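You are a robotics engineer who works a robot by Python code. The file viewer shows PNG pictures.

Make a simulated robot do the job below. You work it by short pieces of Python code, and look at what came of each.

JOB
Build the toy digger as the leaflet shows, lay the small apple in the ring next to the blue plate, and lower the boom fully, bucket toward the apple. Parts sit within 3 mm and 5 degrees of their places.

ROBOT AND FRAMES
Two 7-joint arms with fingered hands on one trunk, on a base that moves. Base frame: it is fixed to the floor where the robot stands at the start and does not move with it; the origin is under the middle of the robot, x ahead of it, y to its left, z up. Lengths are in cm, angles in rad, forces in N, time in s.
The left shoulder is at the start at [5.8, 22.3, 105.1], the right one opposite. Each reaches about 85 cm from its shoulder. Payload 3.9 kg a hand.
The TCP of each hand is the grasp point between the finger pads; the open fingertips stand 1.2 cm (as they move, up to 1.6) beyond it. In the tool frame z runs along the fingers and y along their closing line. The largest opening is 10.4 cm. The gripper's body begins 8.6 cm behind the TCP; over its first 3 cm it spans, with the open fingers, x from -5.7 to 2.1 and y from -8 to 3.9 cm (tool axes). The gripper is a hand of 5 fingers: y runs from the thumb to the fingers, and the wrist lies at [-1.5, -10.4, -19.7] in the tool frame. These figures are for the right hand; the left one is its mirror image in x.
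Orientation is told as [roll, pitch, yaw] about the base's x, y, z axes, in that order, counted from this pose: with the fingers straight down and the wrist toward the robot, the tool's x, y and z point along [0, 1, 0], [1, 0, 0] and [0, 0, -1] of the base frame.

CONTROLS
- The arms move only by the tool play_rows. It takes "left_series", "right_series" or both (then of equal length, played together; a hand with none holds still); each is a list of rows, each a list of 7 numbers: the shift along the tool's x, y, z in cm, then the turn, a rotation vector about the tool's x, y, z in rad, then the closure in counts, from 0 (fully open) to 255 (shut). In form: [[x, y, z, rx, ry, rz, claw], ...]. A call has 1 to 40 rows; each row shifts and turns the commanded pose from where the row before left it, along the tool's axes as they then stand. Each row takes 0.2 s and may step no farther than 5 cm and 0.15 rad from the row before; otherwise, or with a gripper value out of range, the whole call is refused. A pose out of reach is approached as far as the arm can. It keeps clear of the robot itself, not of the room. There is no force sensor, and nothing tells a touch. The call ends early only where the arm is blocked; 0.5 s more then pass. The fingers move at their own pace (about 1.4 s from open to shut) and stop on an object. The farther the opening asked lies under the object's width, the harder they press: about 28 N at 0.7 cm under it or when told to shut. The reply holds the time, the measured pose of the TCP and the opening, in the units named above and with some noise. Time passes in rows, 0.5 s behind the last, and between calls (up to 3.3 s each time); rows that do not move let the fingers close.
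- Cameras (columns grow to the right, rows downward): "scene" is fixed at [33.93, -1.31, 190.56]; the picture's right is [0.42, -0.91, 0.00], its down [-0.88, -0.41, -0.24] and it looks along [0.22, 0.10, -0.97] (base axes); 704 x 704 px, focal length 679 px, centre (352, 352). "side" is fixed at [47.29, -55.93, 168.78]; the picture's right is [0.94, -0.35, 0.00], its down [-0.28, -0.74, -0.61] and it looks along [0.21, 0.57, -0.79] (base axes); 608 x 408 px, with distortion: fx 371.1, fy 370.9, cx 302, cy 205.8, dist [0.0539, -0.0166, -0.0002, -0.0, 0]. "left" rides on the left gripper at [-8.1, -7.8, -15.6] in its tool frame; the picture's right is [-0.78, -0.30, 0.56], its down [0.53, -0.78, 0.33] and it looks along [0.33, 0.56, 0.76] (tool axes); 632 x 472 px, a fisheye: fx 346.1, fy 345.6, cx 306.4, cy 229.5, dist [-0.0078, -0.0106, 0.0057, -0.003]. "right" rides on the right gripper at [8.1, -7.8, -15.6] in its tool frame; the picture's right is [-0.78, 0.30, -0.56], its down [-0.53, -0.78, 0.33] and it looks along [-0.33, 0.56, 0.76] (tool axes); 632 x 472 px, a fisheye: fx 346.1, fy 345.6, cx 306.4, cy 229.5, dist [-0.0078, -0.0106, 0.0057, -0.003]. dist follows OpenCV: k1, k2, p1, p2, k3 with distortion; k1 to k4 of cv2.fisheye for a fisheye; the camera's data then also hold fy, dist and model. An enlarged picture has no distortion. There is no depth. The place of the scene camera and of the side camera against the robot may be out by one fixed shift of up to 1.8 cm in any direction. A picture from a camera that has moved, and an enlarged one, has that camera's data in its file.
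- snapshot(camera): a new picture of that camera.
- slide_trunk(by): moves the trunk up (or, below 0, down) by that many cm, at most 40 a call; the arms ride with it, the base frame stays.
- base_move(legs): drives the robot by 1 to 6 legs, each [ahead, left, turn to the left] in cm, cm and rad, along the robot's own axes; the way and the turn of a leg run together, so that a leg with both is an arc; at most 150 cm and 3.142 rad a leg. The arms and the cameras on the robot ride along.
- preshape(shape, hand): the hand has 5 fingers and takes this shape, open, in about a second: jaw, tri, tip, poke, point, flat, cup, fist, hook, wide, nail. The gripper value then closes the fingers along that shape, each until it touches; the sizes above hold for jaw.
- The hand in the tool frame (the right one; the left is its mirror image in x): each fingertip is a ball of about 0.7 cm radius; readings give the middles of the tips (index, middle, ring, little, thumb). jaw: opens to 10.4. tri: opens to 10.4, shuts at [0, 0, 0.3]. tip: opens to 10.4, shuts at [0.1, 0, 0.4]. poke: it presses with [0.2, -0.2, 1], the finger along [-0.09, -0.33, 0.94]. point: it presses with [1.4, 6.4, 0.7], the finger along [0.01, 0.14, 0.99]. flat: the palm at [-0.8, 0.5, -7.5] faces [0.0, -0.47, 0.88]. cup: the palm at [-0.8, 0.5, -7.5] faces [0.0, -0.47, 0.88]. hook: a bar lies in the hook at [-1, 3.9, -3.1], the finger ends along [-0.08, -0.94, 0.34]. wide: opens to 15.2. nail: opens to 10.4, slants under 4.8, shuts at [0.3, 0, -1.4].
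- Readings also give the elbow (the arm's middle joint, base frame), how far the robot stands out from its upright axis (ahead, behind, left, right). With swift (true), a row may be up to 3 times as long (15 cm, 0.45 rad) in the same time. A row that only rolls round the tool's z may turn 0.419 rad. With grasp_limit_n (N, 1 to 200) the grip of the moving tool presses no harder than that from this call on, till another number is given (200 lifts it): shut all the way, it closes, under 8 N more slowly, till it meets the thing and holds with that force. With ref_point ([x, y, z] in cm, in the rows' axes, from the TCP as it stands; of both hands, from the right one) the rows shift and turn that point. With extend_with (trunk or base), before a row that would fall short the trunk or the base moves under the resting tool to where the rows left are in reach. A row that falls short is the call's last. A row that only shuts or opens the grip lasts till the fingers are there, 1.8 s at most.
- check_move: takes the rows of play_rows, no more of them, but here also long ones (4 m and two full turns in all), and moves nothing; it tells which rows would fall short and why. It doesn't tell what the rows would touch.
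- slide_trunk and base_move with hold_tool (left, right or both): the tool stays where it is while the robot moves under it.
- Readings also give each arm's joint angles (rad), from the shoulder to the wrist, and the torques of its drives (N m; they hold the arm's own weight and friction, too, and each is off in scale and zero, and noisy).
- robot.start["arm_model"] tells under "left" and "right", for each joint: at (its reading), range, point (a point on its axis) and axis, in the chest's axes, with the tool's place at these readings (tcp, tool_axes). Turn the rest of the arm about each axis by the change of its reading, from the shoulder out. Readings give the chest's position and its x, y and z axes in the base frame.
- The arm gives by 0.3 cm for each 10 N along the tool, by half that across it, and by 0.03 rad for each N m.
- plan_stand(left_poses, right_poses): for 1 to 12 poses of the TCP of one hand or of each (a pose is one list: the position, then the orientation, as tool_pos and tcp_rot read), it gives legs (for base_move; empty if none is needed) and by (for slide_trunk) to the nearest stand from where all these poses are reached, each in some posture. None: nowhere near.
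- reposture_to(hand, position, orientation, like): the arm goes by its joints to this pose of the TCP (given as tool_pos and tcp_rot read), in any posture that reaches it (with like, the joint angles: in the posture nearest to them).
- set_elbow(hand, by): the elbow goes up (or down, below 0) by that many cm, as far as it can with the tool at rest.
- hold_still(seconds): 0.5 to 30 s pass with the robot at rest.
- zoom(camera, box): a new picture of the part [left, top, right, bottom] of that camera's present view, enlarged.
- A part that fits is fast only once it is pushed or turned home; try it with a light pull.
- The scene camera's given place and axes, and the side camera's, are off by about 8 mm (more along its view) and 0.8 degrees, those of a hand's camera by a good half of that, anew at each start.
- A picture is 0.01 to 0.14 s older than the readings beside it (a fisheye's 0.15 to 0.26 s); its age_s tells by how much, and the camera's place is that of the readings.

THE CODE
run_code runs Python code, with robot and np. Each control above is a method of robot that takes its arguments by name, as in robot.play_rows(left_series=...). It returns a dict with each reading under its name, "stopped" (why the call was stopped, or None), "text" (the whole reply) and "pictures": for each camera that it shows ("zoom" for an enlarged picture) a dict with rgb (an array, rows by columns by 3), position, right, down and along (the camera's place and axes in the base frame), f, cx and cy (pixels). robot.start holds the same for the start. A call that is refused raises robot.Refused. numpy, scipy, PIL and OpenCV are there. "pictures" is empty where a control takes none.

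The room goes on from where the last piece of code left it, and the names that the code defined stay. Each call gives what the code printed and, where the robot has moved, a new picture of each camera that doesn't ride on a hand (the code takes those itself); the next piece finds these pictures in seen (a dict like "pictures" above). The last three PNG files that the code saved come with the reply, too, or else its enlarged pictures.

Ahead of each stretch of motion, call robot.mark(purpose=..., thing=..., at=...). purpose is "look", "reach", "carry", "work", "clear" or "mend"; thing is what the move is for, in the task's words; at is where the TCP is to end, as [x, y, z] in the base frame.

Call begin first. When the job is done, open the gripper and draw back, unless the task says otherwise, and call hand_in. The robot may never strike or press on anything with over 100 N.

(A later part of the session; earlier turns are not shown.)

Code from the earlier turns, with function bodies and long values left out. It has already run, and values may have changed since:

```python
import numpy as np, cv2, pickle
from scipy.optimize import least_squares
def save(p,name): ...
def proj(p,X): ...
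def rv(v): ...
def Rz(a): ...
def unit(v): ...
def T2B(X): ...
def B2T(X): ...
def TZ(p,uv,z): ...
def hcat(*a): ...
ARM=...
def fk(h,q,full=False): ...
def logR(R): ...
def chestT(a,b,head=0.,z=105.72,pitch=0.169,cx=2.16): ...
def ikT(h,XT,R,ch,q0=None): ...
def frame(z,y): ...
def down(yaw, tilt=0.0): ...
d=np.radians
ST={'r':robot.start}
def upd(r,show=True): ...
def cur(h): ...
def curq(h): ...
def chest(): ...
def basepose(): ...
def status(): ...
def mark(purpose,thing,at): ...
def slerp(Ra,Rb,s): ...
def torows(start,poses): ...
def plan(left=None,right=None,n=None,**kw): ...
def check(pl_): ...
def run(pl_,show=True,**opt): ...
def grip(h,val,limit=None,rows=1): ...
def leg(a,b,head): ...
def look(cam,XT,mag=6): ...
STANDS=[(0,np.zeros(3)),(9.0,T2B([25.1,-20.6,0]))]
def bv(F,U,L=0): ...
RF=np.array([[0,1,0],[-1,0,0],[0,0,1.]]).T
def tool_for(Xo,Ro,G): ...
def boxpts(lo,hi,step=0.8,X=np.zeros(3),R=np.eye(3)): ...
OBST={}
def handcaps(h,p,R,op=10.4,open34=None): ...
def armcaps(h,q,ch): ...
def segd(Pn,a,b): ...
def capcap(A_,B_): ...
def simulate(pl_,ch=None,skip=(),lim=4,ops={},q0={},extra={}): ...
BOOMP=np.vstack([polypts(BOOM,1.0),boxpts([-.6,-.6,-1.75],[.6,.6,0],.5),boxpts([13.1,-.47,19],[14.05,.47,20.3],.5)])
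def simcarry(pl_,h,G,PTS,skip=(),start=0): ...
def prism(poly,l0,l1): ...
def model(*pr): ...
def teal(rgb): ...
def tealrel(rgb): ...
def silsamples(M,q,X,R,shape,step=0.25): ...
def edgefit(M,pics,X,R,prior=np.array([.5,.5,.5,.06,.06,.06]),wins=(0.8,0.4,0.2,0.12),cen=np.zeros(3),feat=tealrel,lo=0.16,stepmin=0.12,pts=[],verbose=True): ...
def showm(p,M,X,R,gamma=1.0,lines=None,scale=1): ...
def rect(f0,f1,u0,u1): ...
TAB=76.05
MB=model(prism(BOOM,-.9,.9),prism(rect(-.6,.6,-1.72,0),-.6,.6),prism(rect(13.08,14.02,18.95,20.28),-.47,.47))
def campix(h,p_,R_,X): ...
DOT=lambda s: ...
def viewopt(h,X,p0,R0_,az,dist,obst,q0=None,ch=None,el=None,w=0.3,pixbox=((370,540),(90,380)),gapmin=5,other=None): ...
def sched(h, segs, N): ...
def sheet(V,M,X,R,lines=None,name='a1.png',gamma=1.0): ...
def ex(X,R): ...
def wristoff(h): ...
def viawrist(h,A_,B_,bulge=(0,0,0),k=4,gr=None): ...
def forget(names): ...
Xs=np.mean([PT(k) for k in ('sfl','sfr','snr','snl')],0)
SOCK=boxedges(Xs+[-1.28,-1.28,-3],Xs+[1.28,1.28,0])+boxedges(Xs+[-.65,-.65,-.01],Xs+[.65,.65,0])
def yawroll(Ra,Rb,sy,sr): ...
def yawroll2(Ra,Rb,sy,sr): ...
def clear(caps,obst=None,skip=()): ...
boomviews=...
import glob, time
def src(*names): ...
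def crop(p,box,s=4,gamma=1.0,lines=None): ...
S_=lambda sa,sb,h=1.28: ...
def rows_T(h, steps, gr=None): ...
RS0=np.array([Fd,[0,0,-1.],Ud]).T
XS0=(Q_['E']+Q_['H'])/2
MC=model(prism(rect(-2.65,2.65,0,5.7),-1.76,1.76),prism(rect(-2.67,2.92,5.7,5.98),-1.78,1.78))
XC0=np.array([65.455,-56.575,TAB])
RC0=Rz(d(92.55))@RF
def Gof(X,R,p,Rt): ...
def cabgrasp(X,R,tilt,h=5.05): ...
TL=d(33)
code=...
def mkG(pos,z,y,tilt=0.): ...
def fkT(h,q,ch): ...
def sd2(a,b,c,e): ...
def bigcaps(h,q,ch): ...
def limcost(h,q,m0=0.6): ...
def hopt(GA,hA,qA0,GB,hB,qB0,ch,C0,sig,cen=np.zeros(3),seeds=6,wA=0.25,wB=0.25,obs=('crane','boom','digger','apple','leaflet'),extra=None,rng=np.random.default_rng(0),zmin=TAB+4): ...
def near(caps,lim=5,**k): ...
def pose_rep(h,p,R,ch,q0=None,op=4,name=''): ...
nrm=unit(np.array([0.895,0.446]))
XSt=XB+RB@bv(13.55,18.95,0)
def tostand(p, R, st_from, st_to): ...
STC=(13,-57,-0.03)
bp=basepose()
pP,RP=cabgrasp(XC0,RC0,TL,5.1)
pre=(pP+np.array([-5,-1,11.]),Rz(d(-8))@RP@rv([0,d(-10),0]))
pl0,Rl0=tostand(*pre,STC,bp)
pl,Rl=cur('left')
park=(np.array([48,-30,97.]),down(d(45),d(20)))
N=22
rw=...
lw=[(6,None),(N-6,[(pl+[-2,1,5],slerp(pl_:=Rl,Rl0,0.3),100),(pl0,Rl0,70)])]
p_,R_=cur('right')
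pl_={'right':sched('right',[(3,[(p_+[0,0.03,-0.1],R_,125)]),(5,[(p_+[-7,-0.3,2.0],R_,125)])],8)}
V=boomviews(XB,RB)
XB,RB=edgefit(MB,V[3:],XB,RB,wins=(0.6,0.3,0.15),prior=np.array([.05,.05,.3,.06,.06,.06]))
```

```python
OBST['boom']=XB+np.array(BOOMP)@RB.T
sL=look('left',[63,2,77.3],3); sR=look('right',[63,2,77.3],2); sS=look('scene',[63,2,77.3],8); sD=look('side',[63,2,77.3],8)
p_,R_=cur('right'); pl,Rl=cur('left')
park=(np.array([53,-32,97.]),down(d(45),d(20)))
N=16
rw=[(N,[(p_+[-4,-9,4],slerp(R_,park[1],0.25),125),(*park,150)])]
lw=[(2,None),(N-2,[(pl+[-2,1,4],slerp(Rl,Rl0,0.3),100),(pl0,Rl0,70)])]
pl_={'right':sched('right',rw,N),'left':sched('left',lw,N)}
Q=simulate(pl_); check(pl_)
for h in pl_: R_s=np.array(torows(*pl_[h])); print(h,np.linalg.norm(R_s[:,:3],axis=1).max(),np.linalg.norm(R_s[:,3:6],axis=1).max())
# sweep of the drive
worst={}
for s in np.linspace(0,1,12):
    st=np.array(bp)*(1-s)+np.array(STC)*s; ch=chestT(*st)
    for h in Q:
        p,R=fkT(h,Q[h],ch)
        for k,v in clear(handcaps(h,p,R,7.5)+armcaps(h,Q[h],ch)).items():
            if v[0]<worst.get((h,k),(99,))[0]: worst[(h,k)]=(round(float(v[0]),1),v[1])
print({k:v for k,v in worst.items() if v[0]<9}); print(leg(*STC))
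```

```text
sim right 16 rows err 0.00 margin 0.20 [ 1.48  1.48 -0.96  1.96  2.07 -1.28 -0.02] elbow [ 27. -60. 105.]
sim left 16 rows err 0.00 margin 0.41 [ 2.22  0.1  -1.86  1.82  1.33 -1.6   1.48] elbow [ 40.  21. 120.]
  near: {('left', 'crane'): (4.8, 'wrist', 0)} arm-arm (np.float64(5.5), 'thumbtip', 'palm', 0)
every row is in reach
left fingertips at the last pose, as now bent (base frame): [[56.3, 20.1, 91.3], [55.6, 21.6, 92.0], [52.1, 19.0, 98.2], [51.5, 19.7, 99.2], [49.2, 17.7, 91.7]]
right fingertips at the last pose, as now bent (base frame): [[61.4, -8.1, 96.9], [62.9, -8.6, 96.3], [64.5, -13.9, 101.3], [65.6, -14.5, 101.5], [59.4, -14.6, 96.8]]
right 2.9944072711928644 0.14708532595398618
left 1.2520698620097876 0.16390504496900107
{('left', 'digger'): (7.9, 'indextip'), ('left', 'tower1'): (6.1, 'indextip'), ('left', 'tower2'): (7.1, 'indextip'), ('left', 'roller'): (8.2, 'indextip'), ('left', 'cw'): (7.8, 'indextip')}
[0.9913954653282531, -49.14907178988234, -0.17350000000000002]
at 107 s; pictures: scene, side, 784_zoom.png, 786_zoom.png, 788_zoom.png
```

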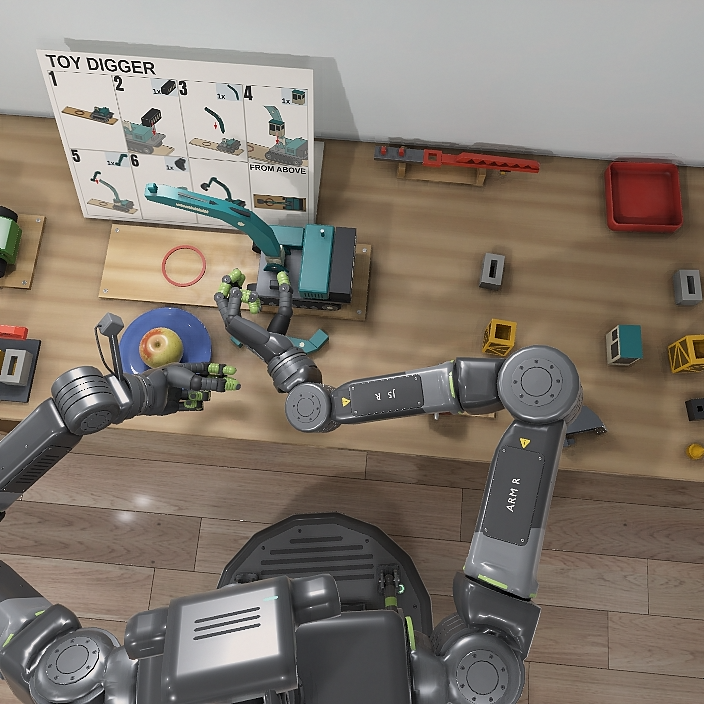

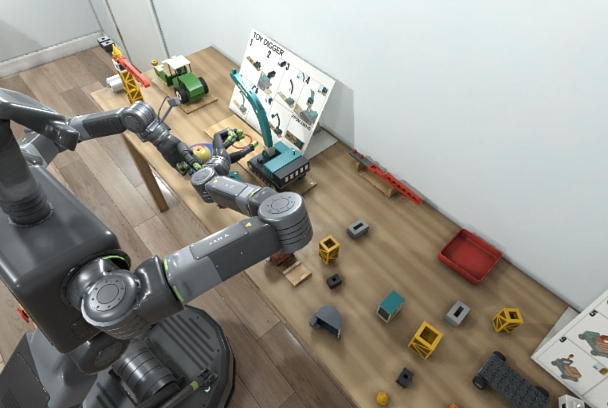

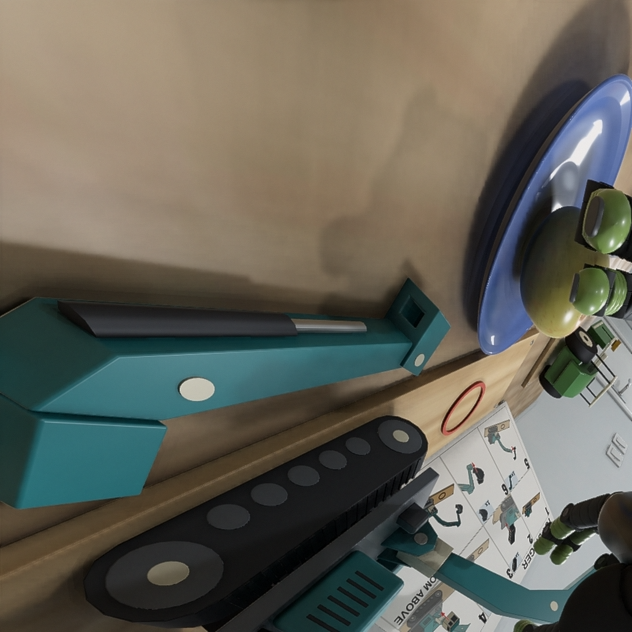

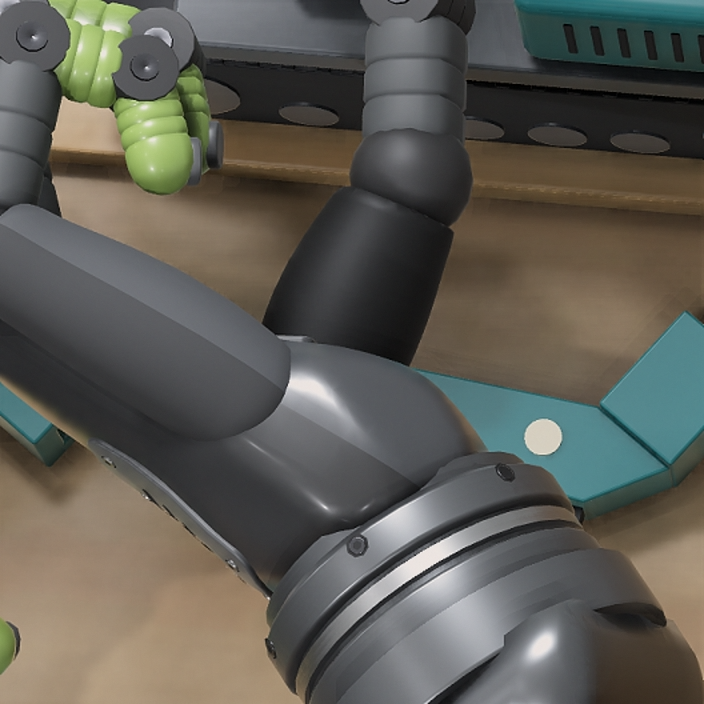

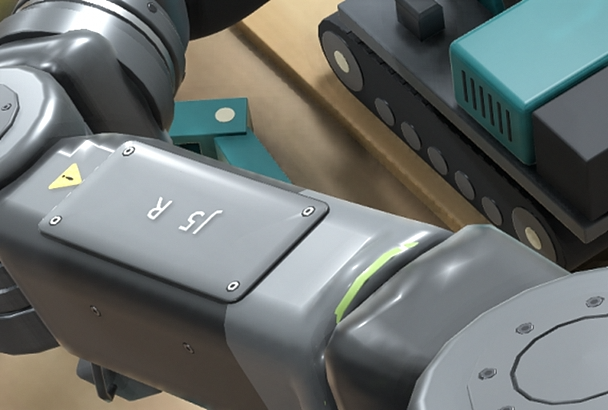

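```python
def qtrace(h,pl_,ch=None,every=2):
    ch=ch or chest(); q=curq(h)
    for i,(p,R,g) in enumerate(pl_[h][1]):
        q,e,m,el=ikT(h,p,R,ch,q)
        if i%every==0 or i==len(pl_[h][1])-1: print(i,p.round(0),q.round(2),'m %.2f e %.2f'%(m,e),el.round(0))
def steps(pl_):
    for h in pl_: A=np.array(torows(*pl_[h])); print(h,len(A),'max step %.2f cm %.3f rad'%(np.linalg.norm(A[:,:3],axis=1).max(),np.linalg.norm(A[:,3:6],axis=1).max()))
park=(np.array([60,-28,95.]),down(d(40),d(25)))
N=18
rw=[(N,[(p_+[-2,-9,2.5],slerp(R_,park[1],0.28),125),(*park,150)])]
lw=[(1,None),(N-1,[(pl+[-1,1,3],slerp(Rl,Rl0,0.3),100),(pl0,Rl0,70)])]
pl_={'right':sched('right',rw,N),'left':sched('left',lw,N)}
Q=simulate(pl_); steps(pl_); qtrace('right',pl_)
worst={}
for s in np.linspace(0,1,12):
    st=np.array(bp)*(1-s)+np.array(STC)*s; ch=chestT(*st)
    for h in Q:
        p,R=fkT(h,Q[h],ch)
        for k,v in clear(handcaps(h,p,R,7.5)+armcaps(h,Q[h],ch)).items():
            if v[0]<worst.get((h,k),(99,))[0]: worst[(h,k)]=(round(float(v[0]),1),v[1])
print({k:v for k,v in worst.items() if v[0]<9}); print(fkT('right',Q['right'],chestT(*STC))[0])
sd_=robot.snapshot(camera='side')['pictures']['side']; sd_['cam']='side'
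print('second leaflet foot',TZ(sd_,(531,358),TAB),TZ(sd_,(600,395),TAB),'truck',TZ(sd_,(476,384),TAB),TZ(sd_,(520,400),TAB+3))
```

```text
sim right 18 rows err 0.00 margin 0.32 [ 1.39  1.23 -0.9   1.77  1.93 -1.27  0.09] elbow [ 34. -57. 102.]
sim left 18 rows err 0.00 margin 0.41 [ 2.22  0.11 -1.86  1.82  1.33 -1.6   1.48] elbow [ 40.  21. 120.]
  near: {('left', 'crane'): (4.8, 'wrist', 0)} arm-arm (np.float64(5.5), 'thumbtip', 'palm', 0)
right 18 max step 2.11 cm 0.135 rad
left 18 max step 0.94 cm 0.132 rad
0 [67.  3. 94.] [ 1.51  0.48 -1.59  2.01 -0.13 -1.02 -0.11] m 0.50 e 0.00 [ 49. -38.  98.]
2 [66. -1. 95.] [ 1.4   0.54 -1.34  2.11  0.11 -1.11 -0.19] m 0.40 e 0.00 [ 47. -40.  96.]
4 [65. -5. 96.] [ 1.43  0.63 -1.22  2.18  0.38 -1.19 -0.1 ] m 0.34 e 0.00 [ 47. -43.  97.]
6 [64. -9. 96.] [ 1.44  0.73 -1.11  2.19  0.64 -1.22 -0.  ] m 0.32 e 0.00 [ 45. -46.  98.]
8 [ 63. -13.  96.] [ 1.48  0.85 -1.06  2.17  0.91 -1.2   0.09] m 0.34 e 0.00 [ 43. -49. 100.]
10 [ 63. -16.  95.] [ 1.48  0.97 -1.    2.11  1.19 -1.18  0.13] m 0.40 e 0.00 [ 41. -52. 101.]
12 [ 62. -20.  95.] [ 1.46  1.07 -0.95  2.02  1.45 -1.18  0.12] m 0.49 e 0.00 [ 38. -54. 102.]
14 [ 61. -24.  95.] [ 1.43  1.16 -0.92  1.91  1.7  -1.2   0.11] m 0.60 e 0.00 [ 36. -56. 102.]
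16 [ 60. -27.  95.] [ 1.39  1.22 -0.9   1.8   1.89 -1.26  0.09] m 0.72 e 0.00 [ 34. -57. 102.]
17 [ 60. -28.  95.] [ 1.39  1.23 -0.9   1.77  1.93 -1.27  0.09] m 0.74 e 0.00 [ 34. -57. 102.]
{('left', 'digger'): (7.9, 'indextip'), ('left', 'tower1'): (6.1, 'indextip'), ('left', 'tower2'): (7.1, 'indextip'), ('left', 'roller'): (8.2, 'indextip'), ('left', 'cw'): (7.8, 'indextip'), ('right', 'tower1'): (8.9, 'middletip'), ('right', 'tower2'): (6.6, 'middletip')}
[ 59.864 -85.737  95.046]
second leaflet foot [ 82.107 -85.628  76.05 ] [ 86.068 -99.151  76.05 ] truck [ 67.449 -80.49   76.05 ] [ 70.328 -87.858  79.05 ]
at 107 s; pictures: none, as the robot has not moved
```

```python
mark('reach','cab',pP); run(pl_)
a=robot.snapshot(camera='right')['pictures']['right']; b=robot.snapshot(camera='left')['pictures']['left']
save(hcat(a['rgb'],b['rgb']),'a.png')
print(ST['r']['stands out'])
```

```text
t 111.7 base [ 9.227 -8.048  0.144] chest [ 11.106  -7.704 105.98 ]
  left [56.095 -0.576 92.02 ] y [0.997 0.076 0.004] z [-0.026  0.392 -0.919] open 7.62 q [ 2.02  0.15 -1.68  1.84  1.17 -1.8   1.42]
  right [ 60.038 -28.     94.98 ] y [0.768 0.641 0.001] z [-0.272  0.327 -0.905] open 4.36 q [ 2.01  1.29 -1.69  1.78  2.12 -1.07  0.  ]
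  miss right [ 0.038  0.    -0.02 ] [ 0.003  0.001 -0.003]
  miss left [ 0.026 -0.154 -0.13 ] [ 0.003 -0.004 -0.002]
[54.8, 42.2, 30.7, 60.0]
at 112 s; pictures: scene, side, a.png
```

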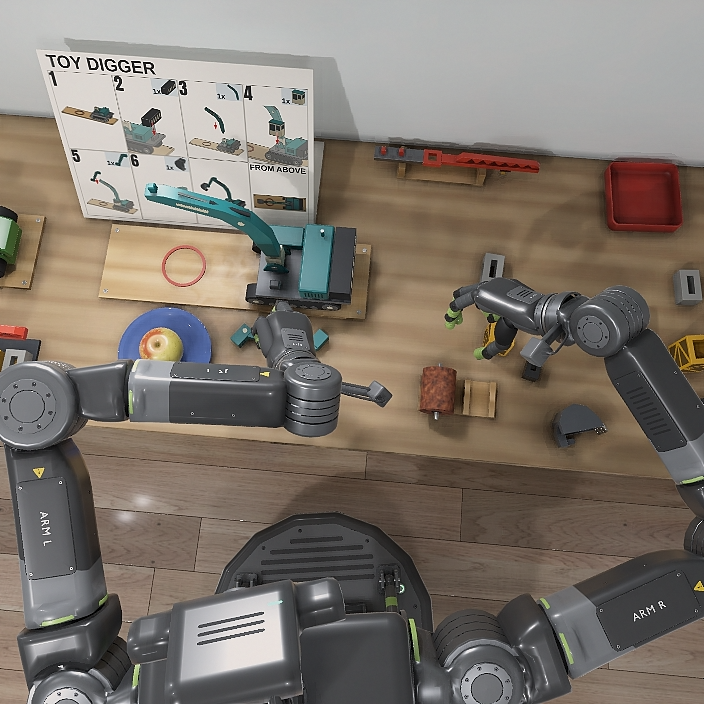

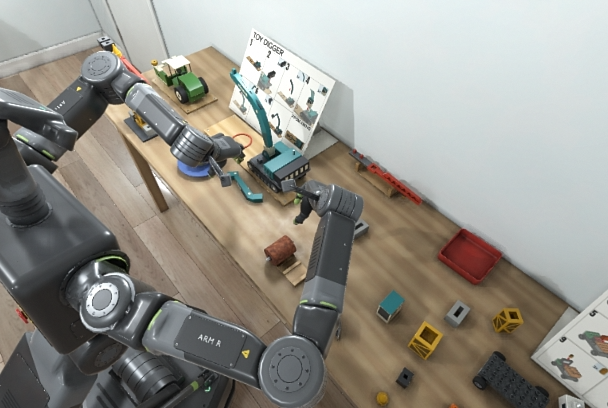

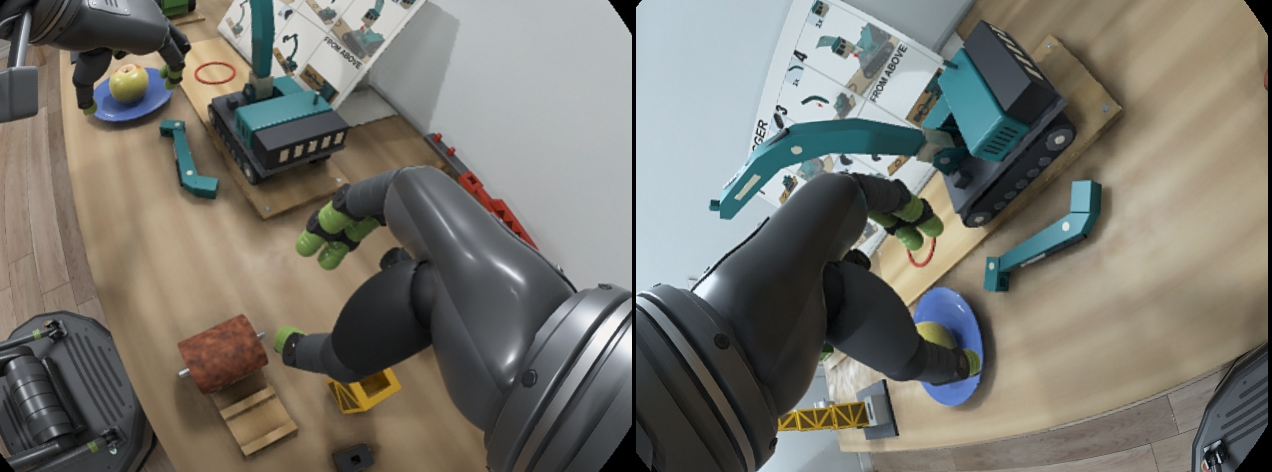

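```python
pics=[]
def scan(o,nm,depth=0):
    if isinstance(o,dict):
        if 'rgb' in o and 'along' in o: pics.append((nm,o))
        elif depth<3:
            for k,v in o.items(): scan(v,nm+'.'+str(k),depth+1)
    elif isinstance(o,(list,tuple)) and depth<3 and len(o)<400:
        for i,v in enumerate(o):
            if isinstance(v,(dict,list,tuple)): scan(v,nm+'[%d]'%i,depth+1)
for k,v in list(globals().items()):
    if k not in('pics','v') and not k.startswith('__'): scan(v,k)
scan(robot.start,'start')
tg=[np.array([15,-95,5.]),np.array([55,-100,90.]),np.array([25,-115,100.])]
good=[];seen_=set()
for nm,p in pics:
    key=(tuple(np.round(p['position'],1)),round(float(p['f'])),tuple(np.round(p['along'],2)))
    if key in seen_: continue
    seen_.add(key); H,W=p['rgb'].shape[:2]; fl=[]
    for X in tg:
        u=proj(p,T2B(X)); fl.append(bool((T2B(X)-p['position'])@np.array(p['along'])>0 and 0<u[0]<W and 0<u[1]<H))
    if any(fl): good.append((nm,p)); print(nm,B2T(p['position']).round(0),round(p['f']),fl)
print(len(pics))
if good: save(hcat(*[g[1]['rgb'] for g in good[:3]]),'a.png')
if len(good)>3: save(hcat(*[g[1]['rgb'] for g in good[3:6]]),'b.png')
```

```text
seen.scene [ 31. -13. 191.] 679 [True, False, False]
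pr [ 27. -20. 120.] 346 [True, True, True]
BASEP.left [ 56.  20. 101.] 346 [True, True, False]
236
at 112 s; pictures: a.png
```

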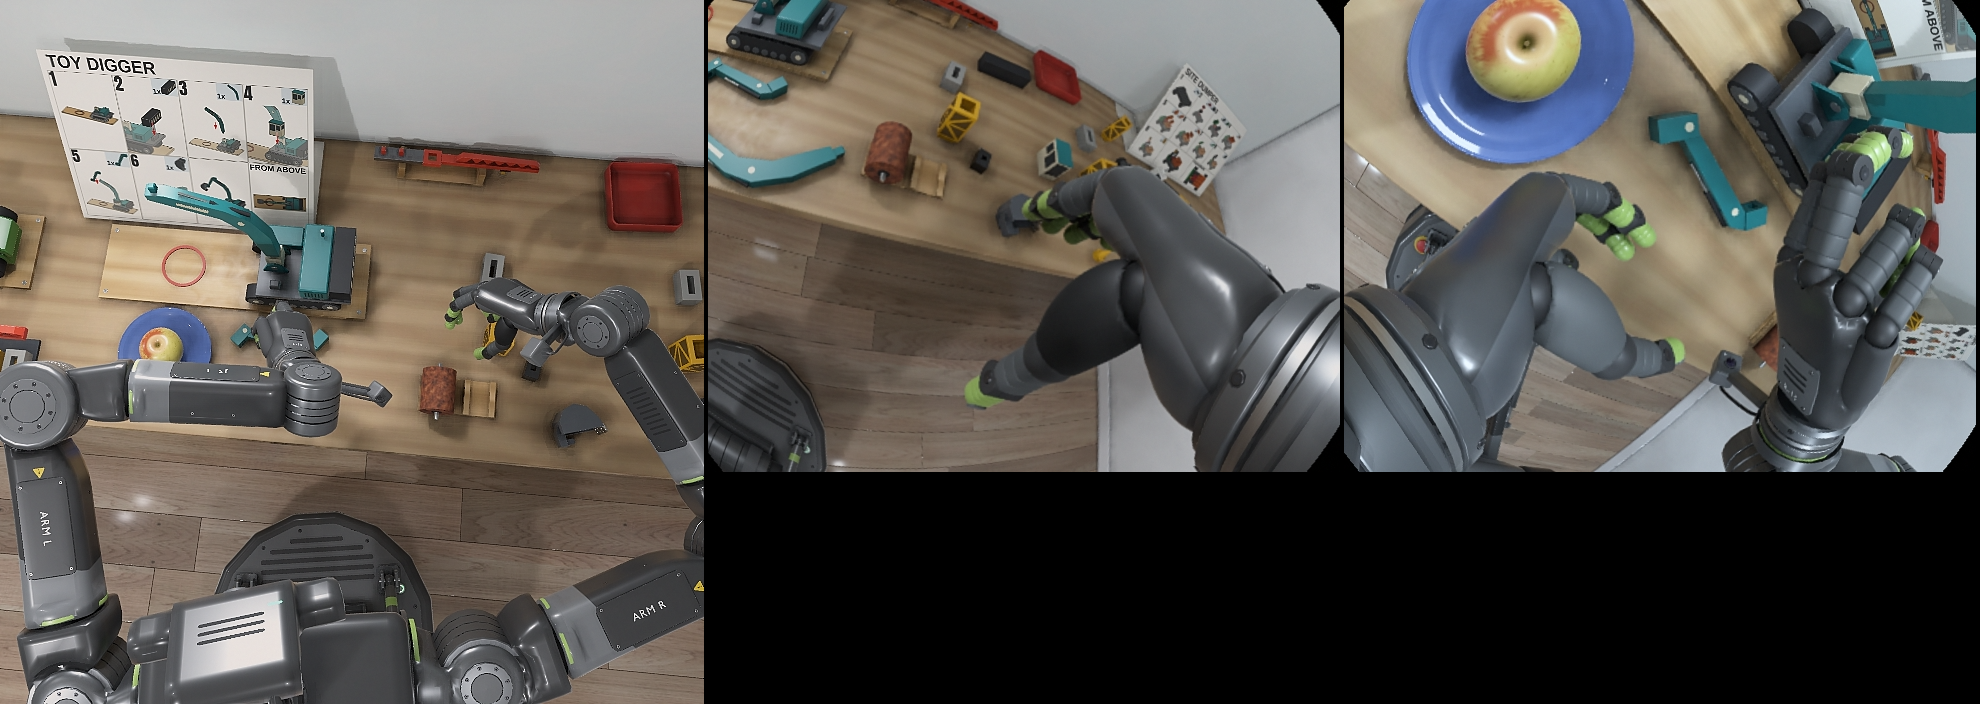

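```python
g=dict(good); pr_=g['pr']; pl2=g['BASEP.left']; pr_.setdefault('cam','right'); pl2.setdefault('cam','left')
print([TZ(pr_,u,0).round(0) for u in ((389,375),(402,470))],[TZ(pl2,u,0).round(0) for u in ((256,470),(336,405))])
print('leaflet2',TZ(pr_,(416,150),TAB).round(0),TZ(pr_,(488,197),TAB).round(0),'table end',TZ(pr_,(517,225),TAB).round(0))
ch=chestT(*STC); print([ (n,a.round(0),r) for n,a,b,r in armcaps('right',curq('right'),ch)])
save(crop(pr_,(330,40,632,472),2),'a.png')
```

```text
[array([  24., -149.,    0.]), array([ -29., -159.,    0.])] [array([ -90., -153.,    0.]), array([ -15., -152.,    0.])]
leaflet2 [ 83. -85.  76.] [  81. -126.   76.] table end [  77. -150.   76.]
[('upper', array([ 18., -79., 105.]), 5.3), ('elbow', array([  28., -111.,  108.]), 6.2), ('fore', array([  28., -111.,  108.]), 4.6), ('wrist', array([ 56., -99., 112.]), 6.0)]
at 112 s; pictures: a.png
```

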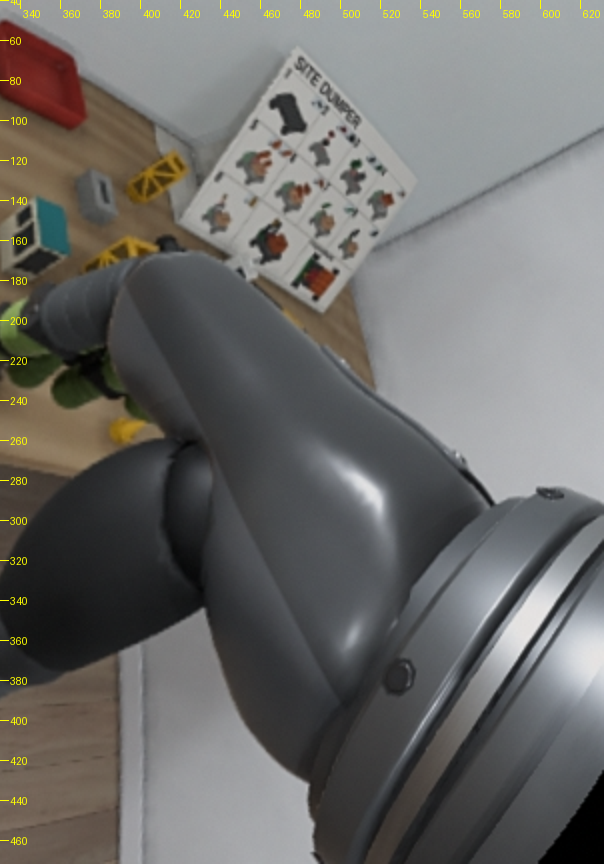

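```python
fS={'scene':look('scene',[63,2,77.3],7),'side':look('side',[63,2,77.3],7),'left':look('left',[63,2,77.3],3),'right':look('right',[63,2,77.3],4)}
fK={'scene':look('scene',[50.5,-49,78],10)}
r=upd(robot.base_move(legs=[leg(*STC)])); STANDS.append((r['time'],np.array([*r['robot x, y, heading']])))
print(STANDS)
cv=[look('left',XC0+[0,0,3],3),look('scene',XC0+[0,0,3],8),look('side',XC0+[0,0,3],8)]
sheet(cv,MC,XC0,RC0)
```

```text
t 115.0 base [ 13.363 -56.787  -0.019] chest [ 14.812 -56.709 106.05 ]
  left [ 60.509 -56.944  92.06 ] y [ 0.996 -0.091  0.001] z [ 0.037  0.39  -0.92 ] open 7.62 q [ 2.02  0.15 -1.68  1.84  1.17 -1.8   1.42]
  right [ 59.738 -84.699  94.98 ] y [ 0.863  0.506 -0.002] z [-0.214  0.362 -0.907] open 4.36 q [ 2.01  1.29 -1.69  1.78  2.12 -1.07  0.  ]
[(0, array([0., 0., 0.])), (9.0, array([ 30.722, -10.514,   0.   ])), (19.4, array([11.23 , -4.345,  0.   ])), (115.0, array([ 32.39 , -48.52 ,   0.338]))]
at 115 s; pictures: scene, side, a1.png
```

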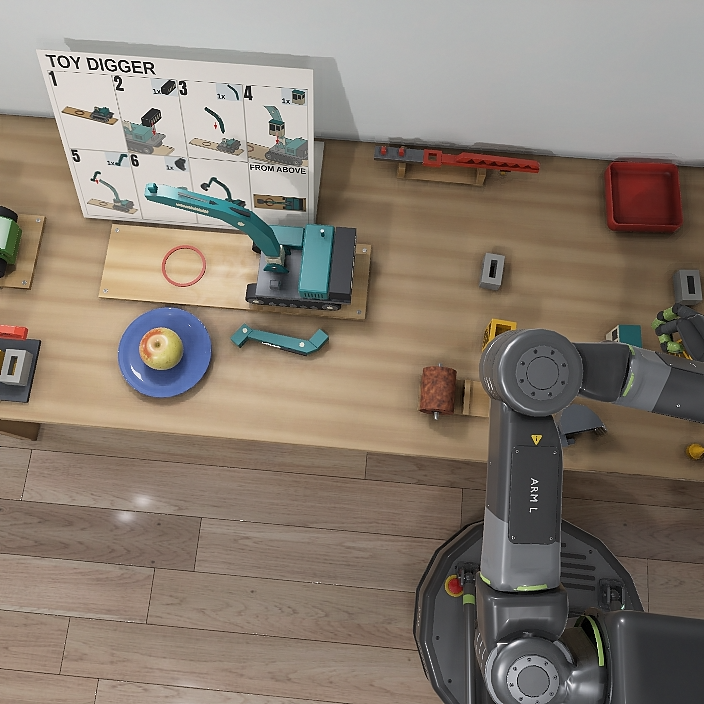

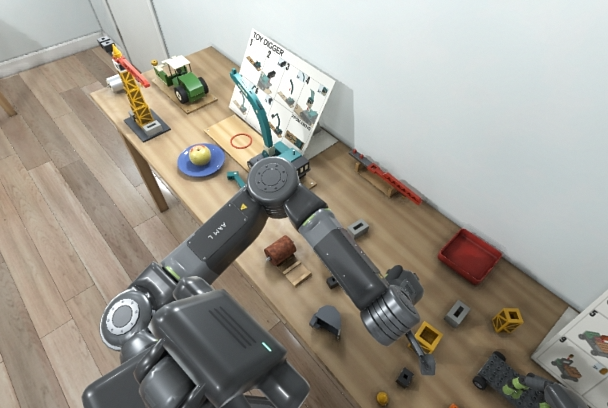

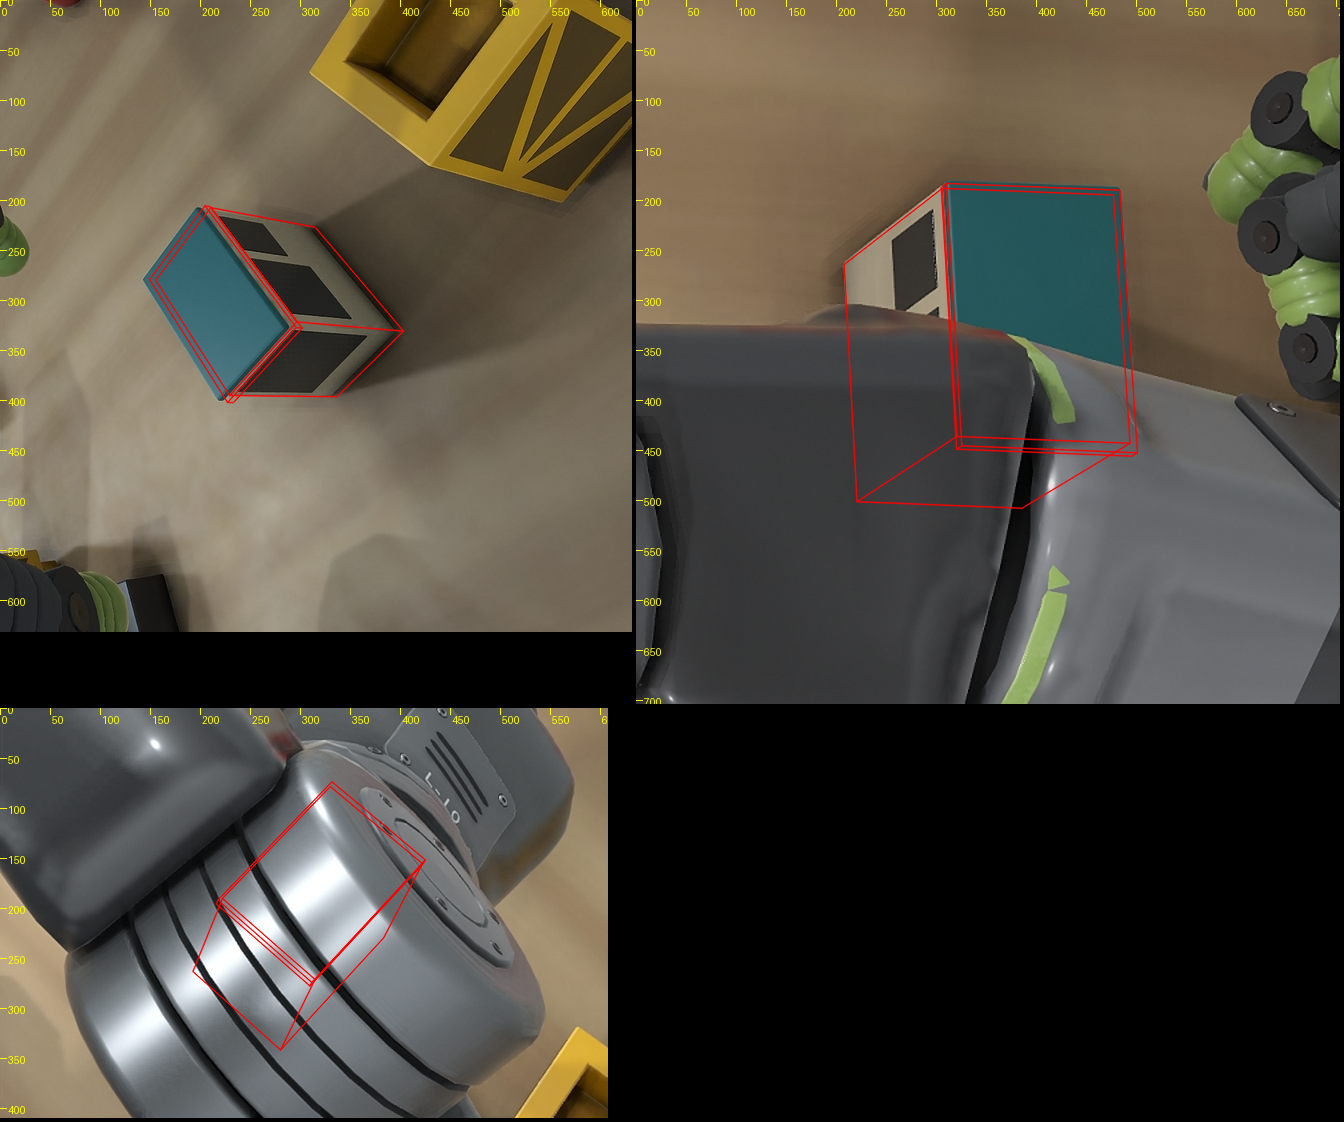

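```python
fS2={'scene':look('scene',[62.5,1.5,77.3],6),'apple':look('scene',[62,21,79],5),'appleD':look('side',[62,21,79],6),'dig':look('scene',[74,0,83],6)}
pP,RP=cabgrasp(XC0,RC0,TL,5.0); pP=pP+RC0@bv(0.05,0,0)
pl_=plan(left=[(pP+[-1.0,-0.6,6.5],RP,70),(pP+[0,0,2.8],RP,70)],v=2.2)
simulate(pl_,extra={'cab':boxpts([-2.65,-1.76,0],[2.92,1.76,5.98],0.5,XC0,RC0)}); check(pl_); steps(pl_)
run(pl_)
cv=[look('left',XC0+[0,0,4],2.2),look('scene',XC0+[0,0,3],8),look('side',XC0+[0,0,3],8),look('right',XC0+[0,0,4],3)]
sheet(cv,MC,XC0,RC0)
```

```text
sim left 7 rows err 0.00 margin 0.34 [ 1.99 -0.05 -2.    1.51  1.2  -1.67  1.44] elbow [ 51. -39. 113.]
  near: {('left', 'tower2'): (3.6, 'palm', 6), ('left', 'cab'): (1.2, 'indextip', 6)} arm-arm (np.float64(6.5), 'cam', 'indextip', 4)
every row is in reach
left fingertips at the last pose, as now bent (base frame): [[85.4, -28.9, 83.1], [84.9, -27.6, 84.0], [80.9, -31.3, 89.9], [80.4, -30.8, 91.1], [77.0, -31.8, 83.6]]
left 7 max step 1.89 cm 0.069 rad
t 116.7 base [ 13.363 -56.787  -0.019] chest [ 14.82  -56.744 106.26 ]
  left [ 65.491 -56.724  83.88 ] y [0.999 0.042 0.003] z [-0.021  0.546 -0.838] open 7.63 q [ 1.88 -0.02 -1.88  1.52  1.06 -1.78  1.39]
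  right [ 59.773 -84.777  94.96 ] y [0.863 0.506 0.002] z [-0.213  0.368 -0.905] open 4.36 q [ 2.01  1.29 -1.69  1.78  2.12 -1.06  0.  ]
  miss left [ 0.086 -0.147  0.03 ] [ 0.002 -0.003 -0.002]
at 117 s; pictures: scene, side, a1.png
```

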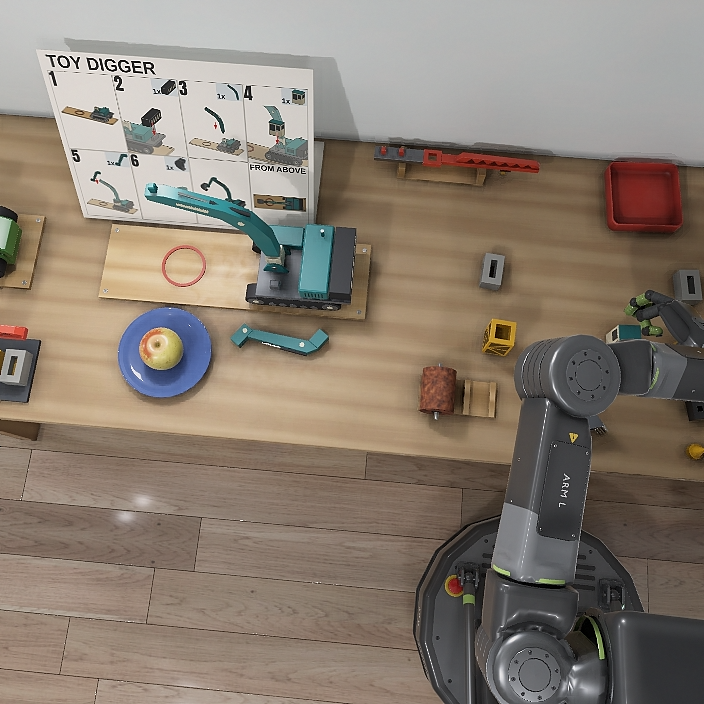

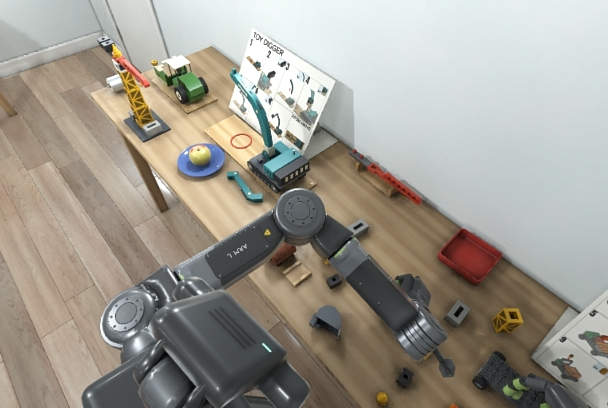

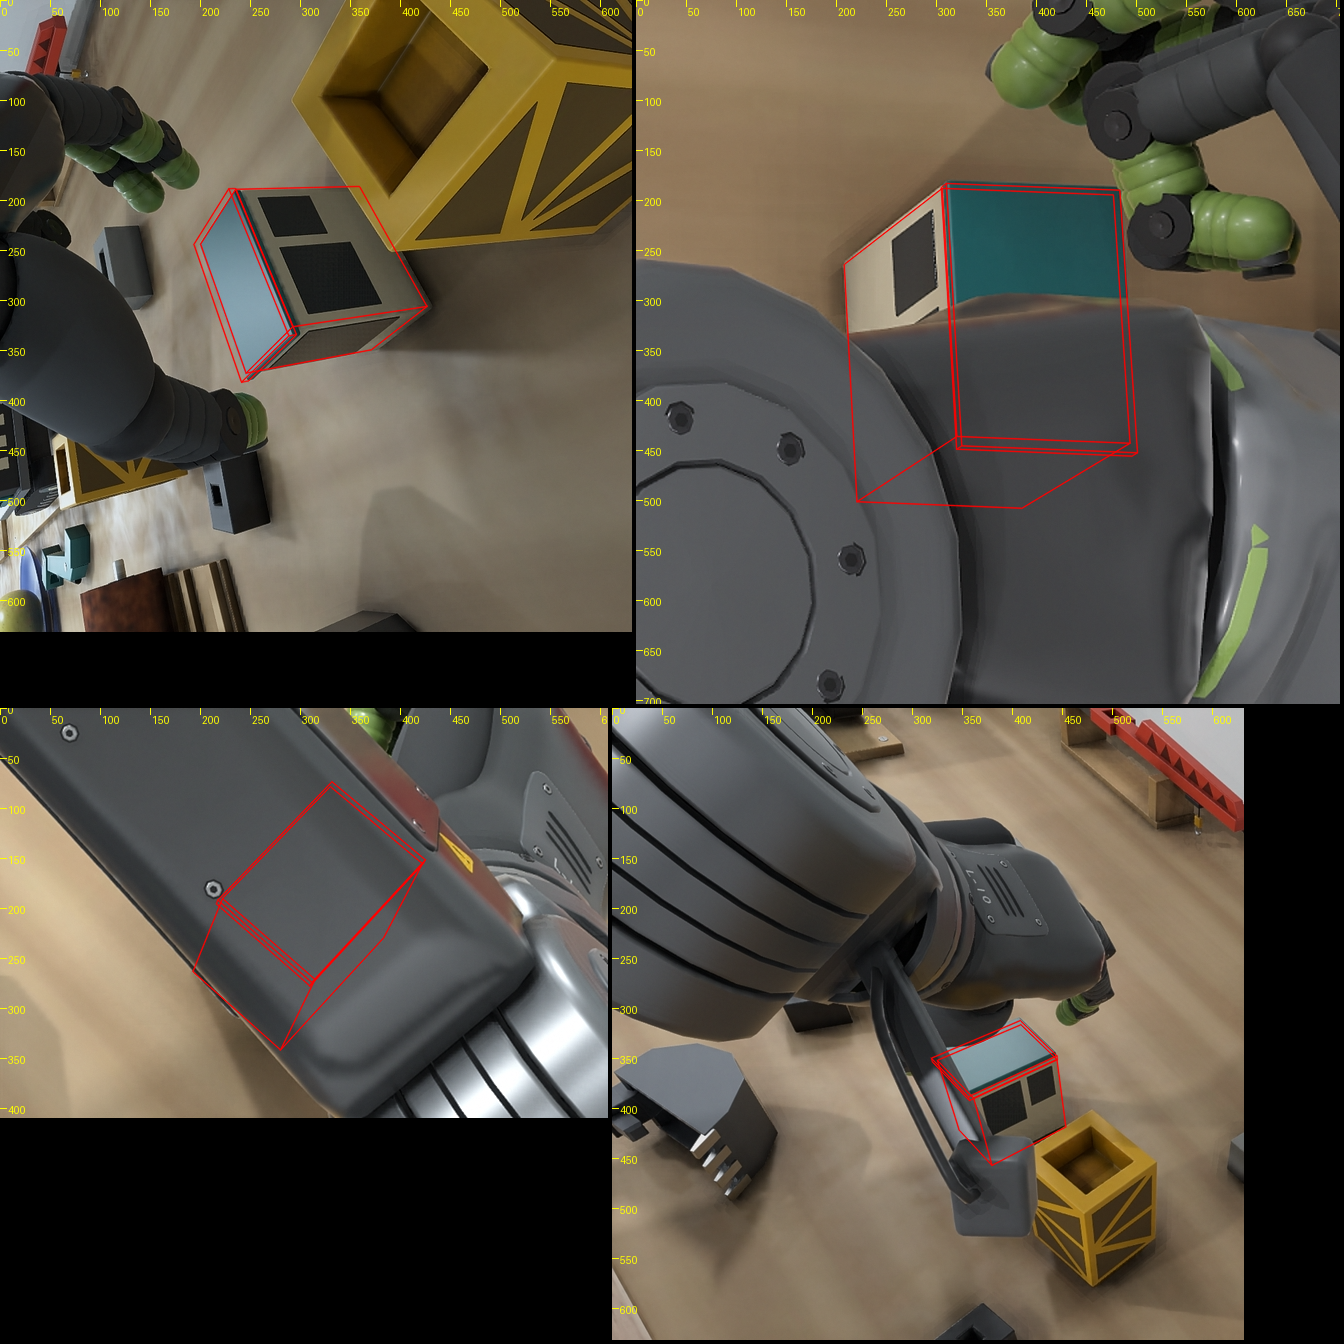

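```python
pl_=plan(left=[(pP,RP,78)],n=4); simulate(pl_)
caps=[c for c in handcaps('left',pP,RP,7) if c[0]=='cam']; print(clear(caps)['tower2'])
run(pl_,show=False); print(cur('left')[0]-pP)
grip('left',255,rows=3)
cv=[look('left',XC0+[0,0,4],2.6),look('scene',XC0+[0,0,3],8),look('right',XC0+[0,0,4],5)]
sheet(cv,MC,XC0,RC0); status()
```

```text
sim left 4 rows err 0.00 margin 0.29 [ 1.89 -0.05 -1.99  1.5   1.11 -1.69  1.45] elbow [ 51. -39. 110.]
  near: {('left', 'tower2'): (2.1, 'thumb', 3), ('left', 'table'): (3.1, 'indextip', 3)} arm-arm (np.float64(6.7), 'cam', 'indextip', 0)
(np.float64(2.697577961641428), 'cam')
[-0.07   0.093 -0.09 ]
grip left open 4.21 [[-0.84, 2.94, 0.38], [0.89, 2.99, 0.35], [2.53, -0.59, -6.32], [3.63, -0.7, -6.8], [-0.05, -3.3, 0.29]]
t 120.1 base [ 13.363 -56.787  -0.019] chest [ 14.83  -56.747 106.26 ]
  left [ 65.278 -56.495  80.93 ] y [ 0.999  0.047 -0.004] z [-0.029  0.548 -0.836] open 4.21 q [ 1.83 -0.02 -1.9   1.5   1.03 -1.77  1.41]
  right [ 59.786 -84.771  94.96 ] y [0.863 0.506 0.001] z [-0.214  0.367 -0.905] open 4.36 q [ 2.01  1.29 -1.69  1.78  2.12 -1.06  0.  ]
at 120 s; pictures: scene, side, a1.png
```

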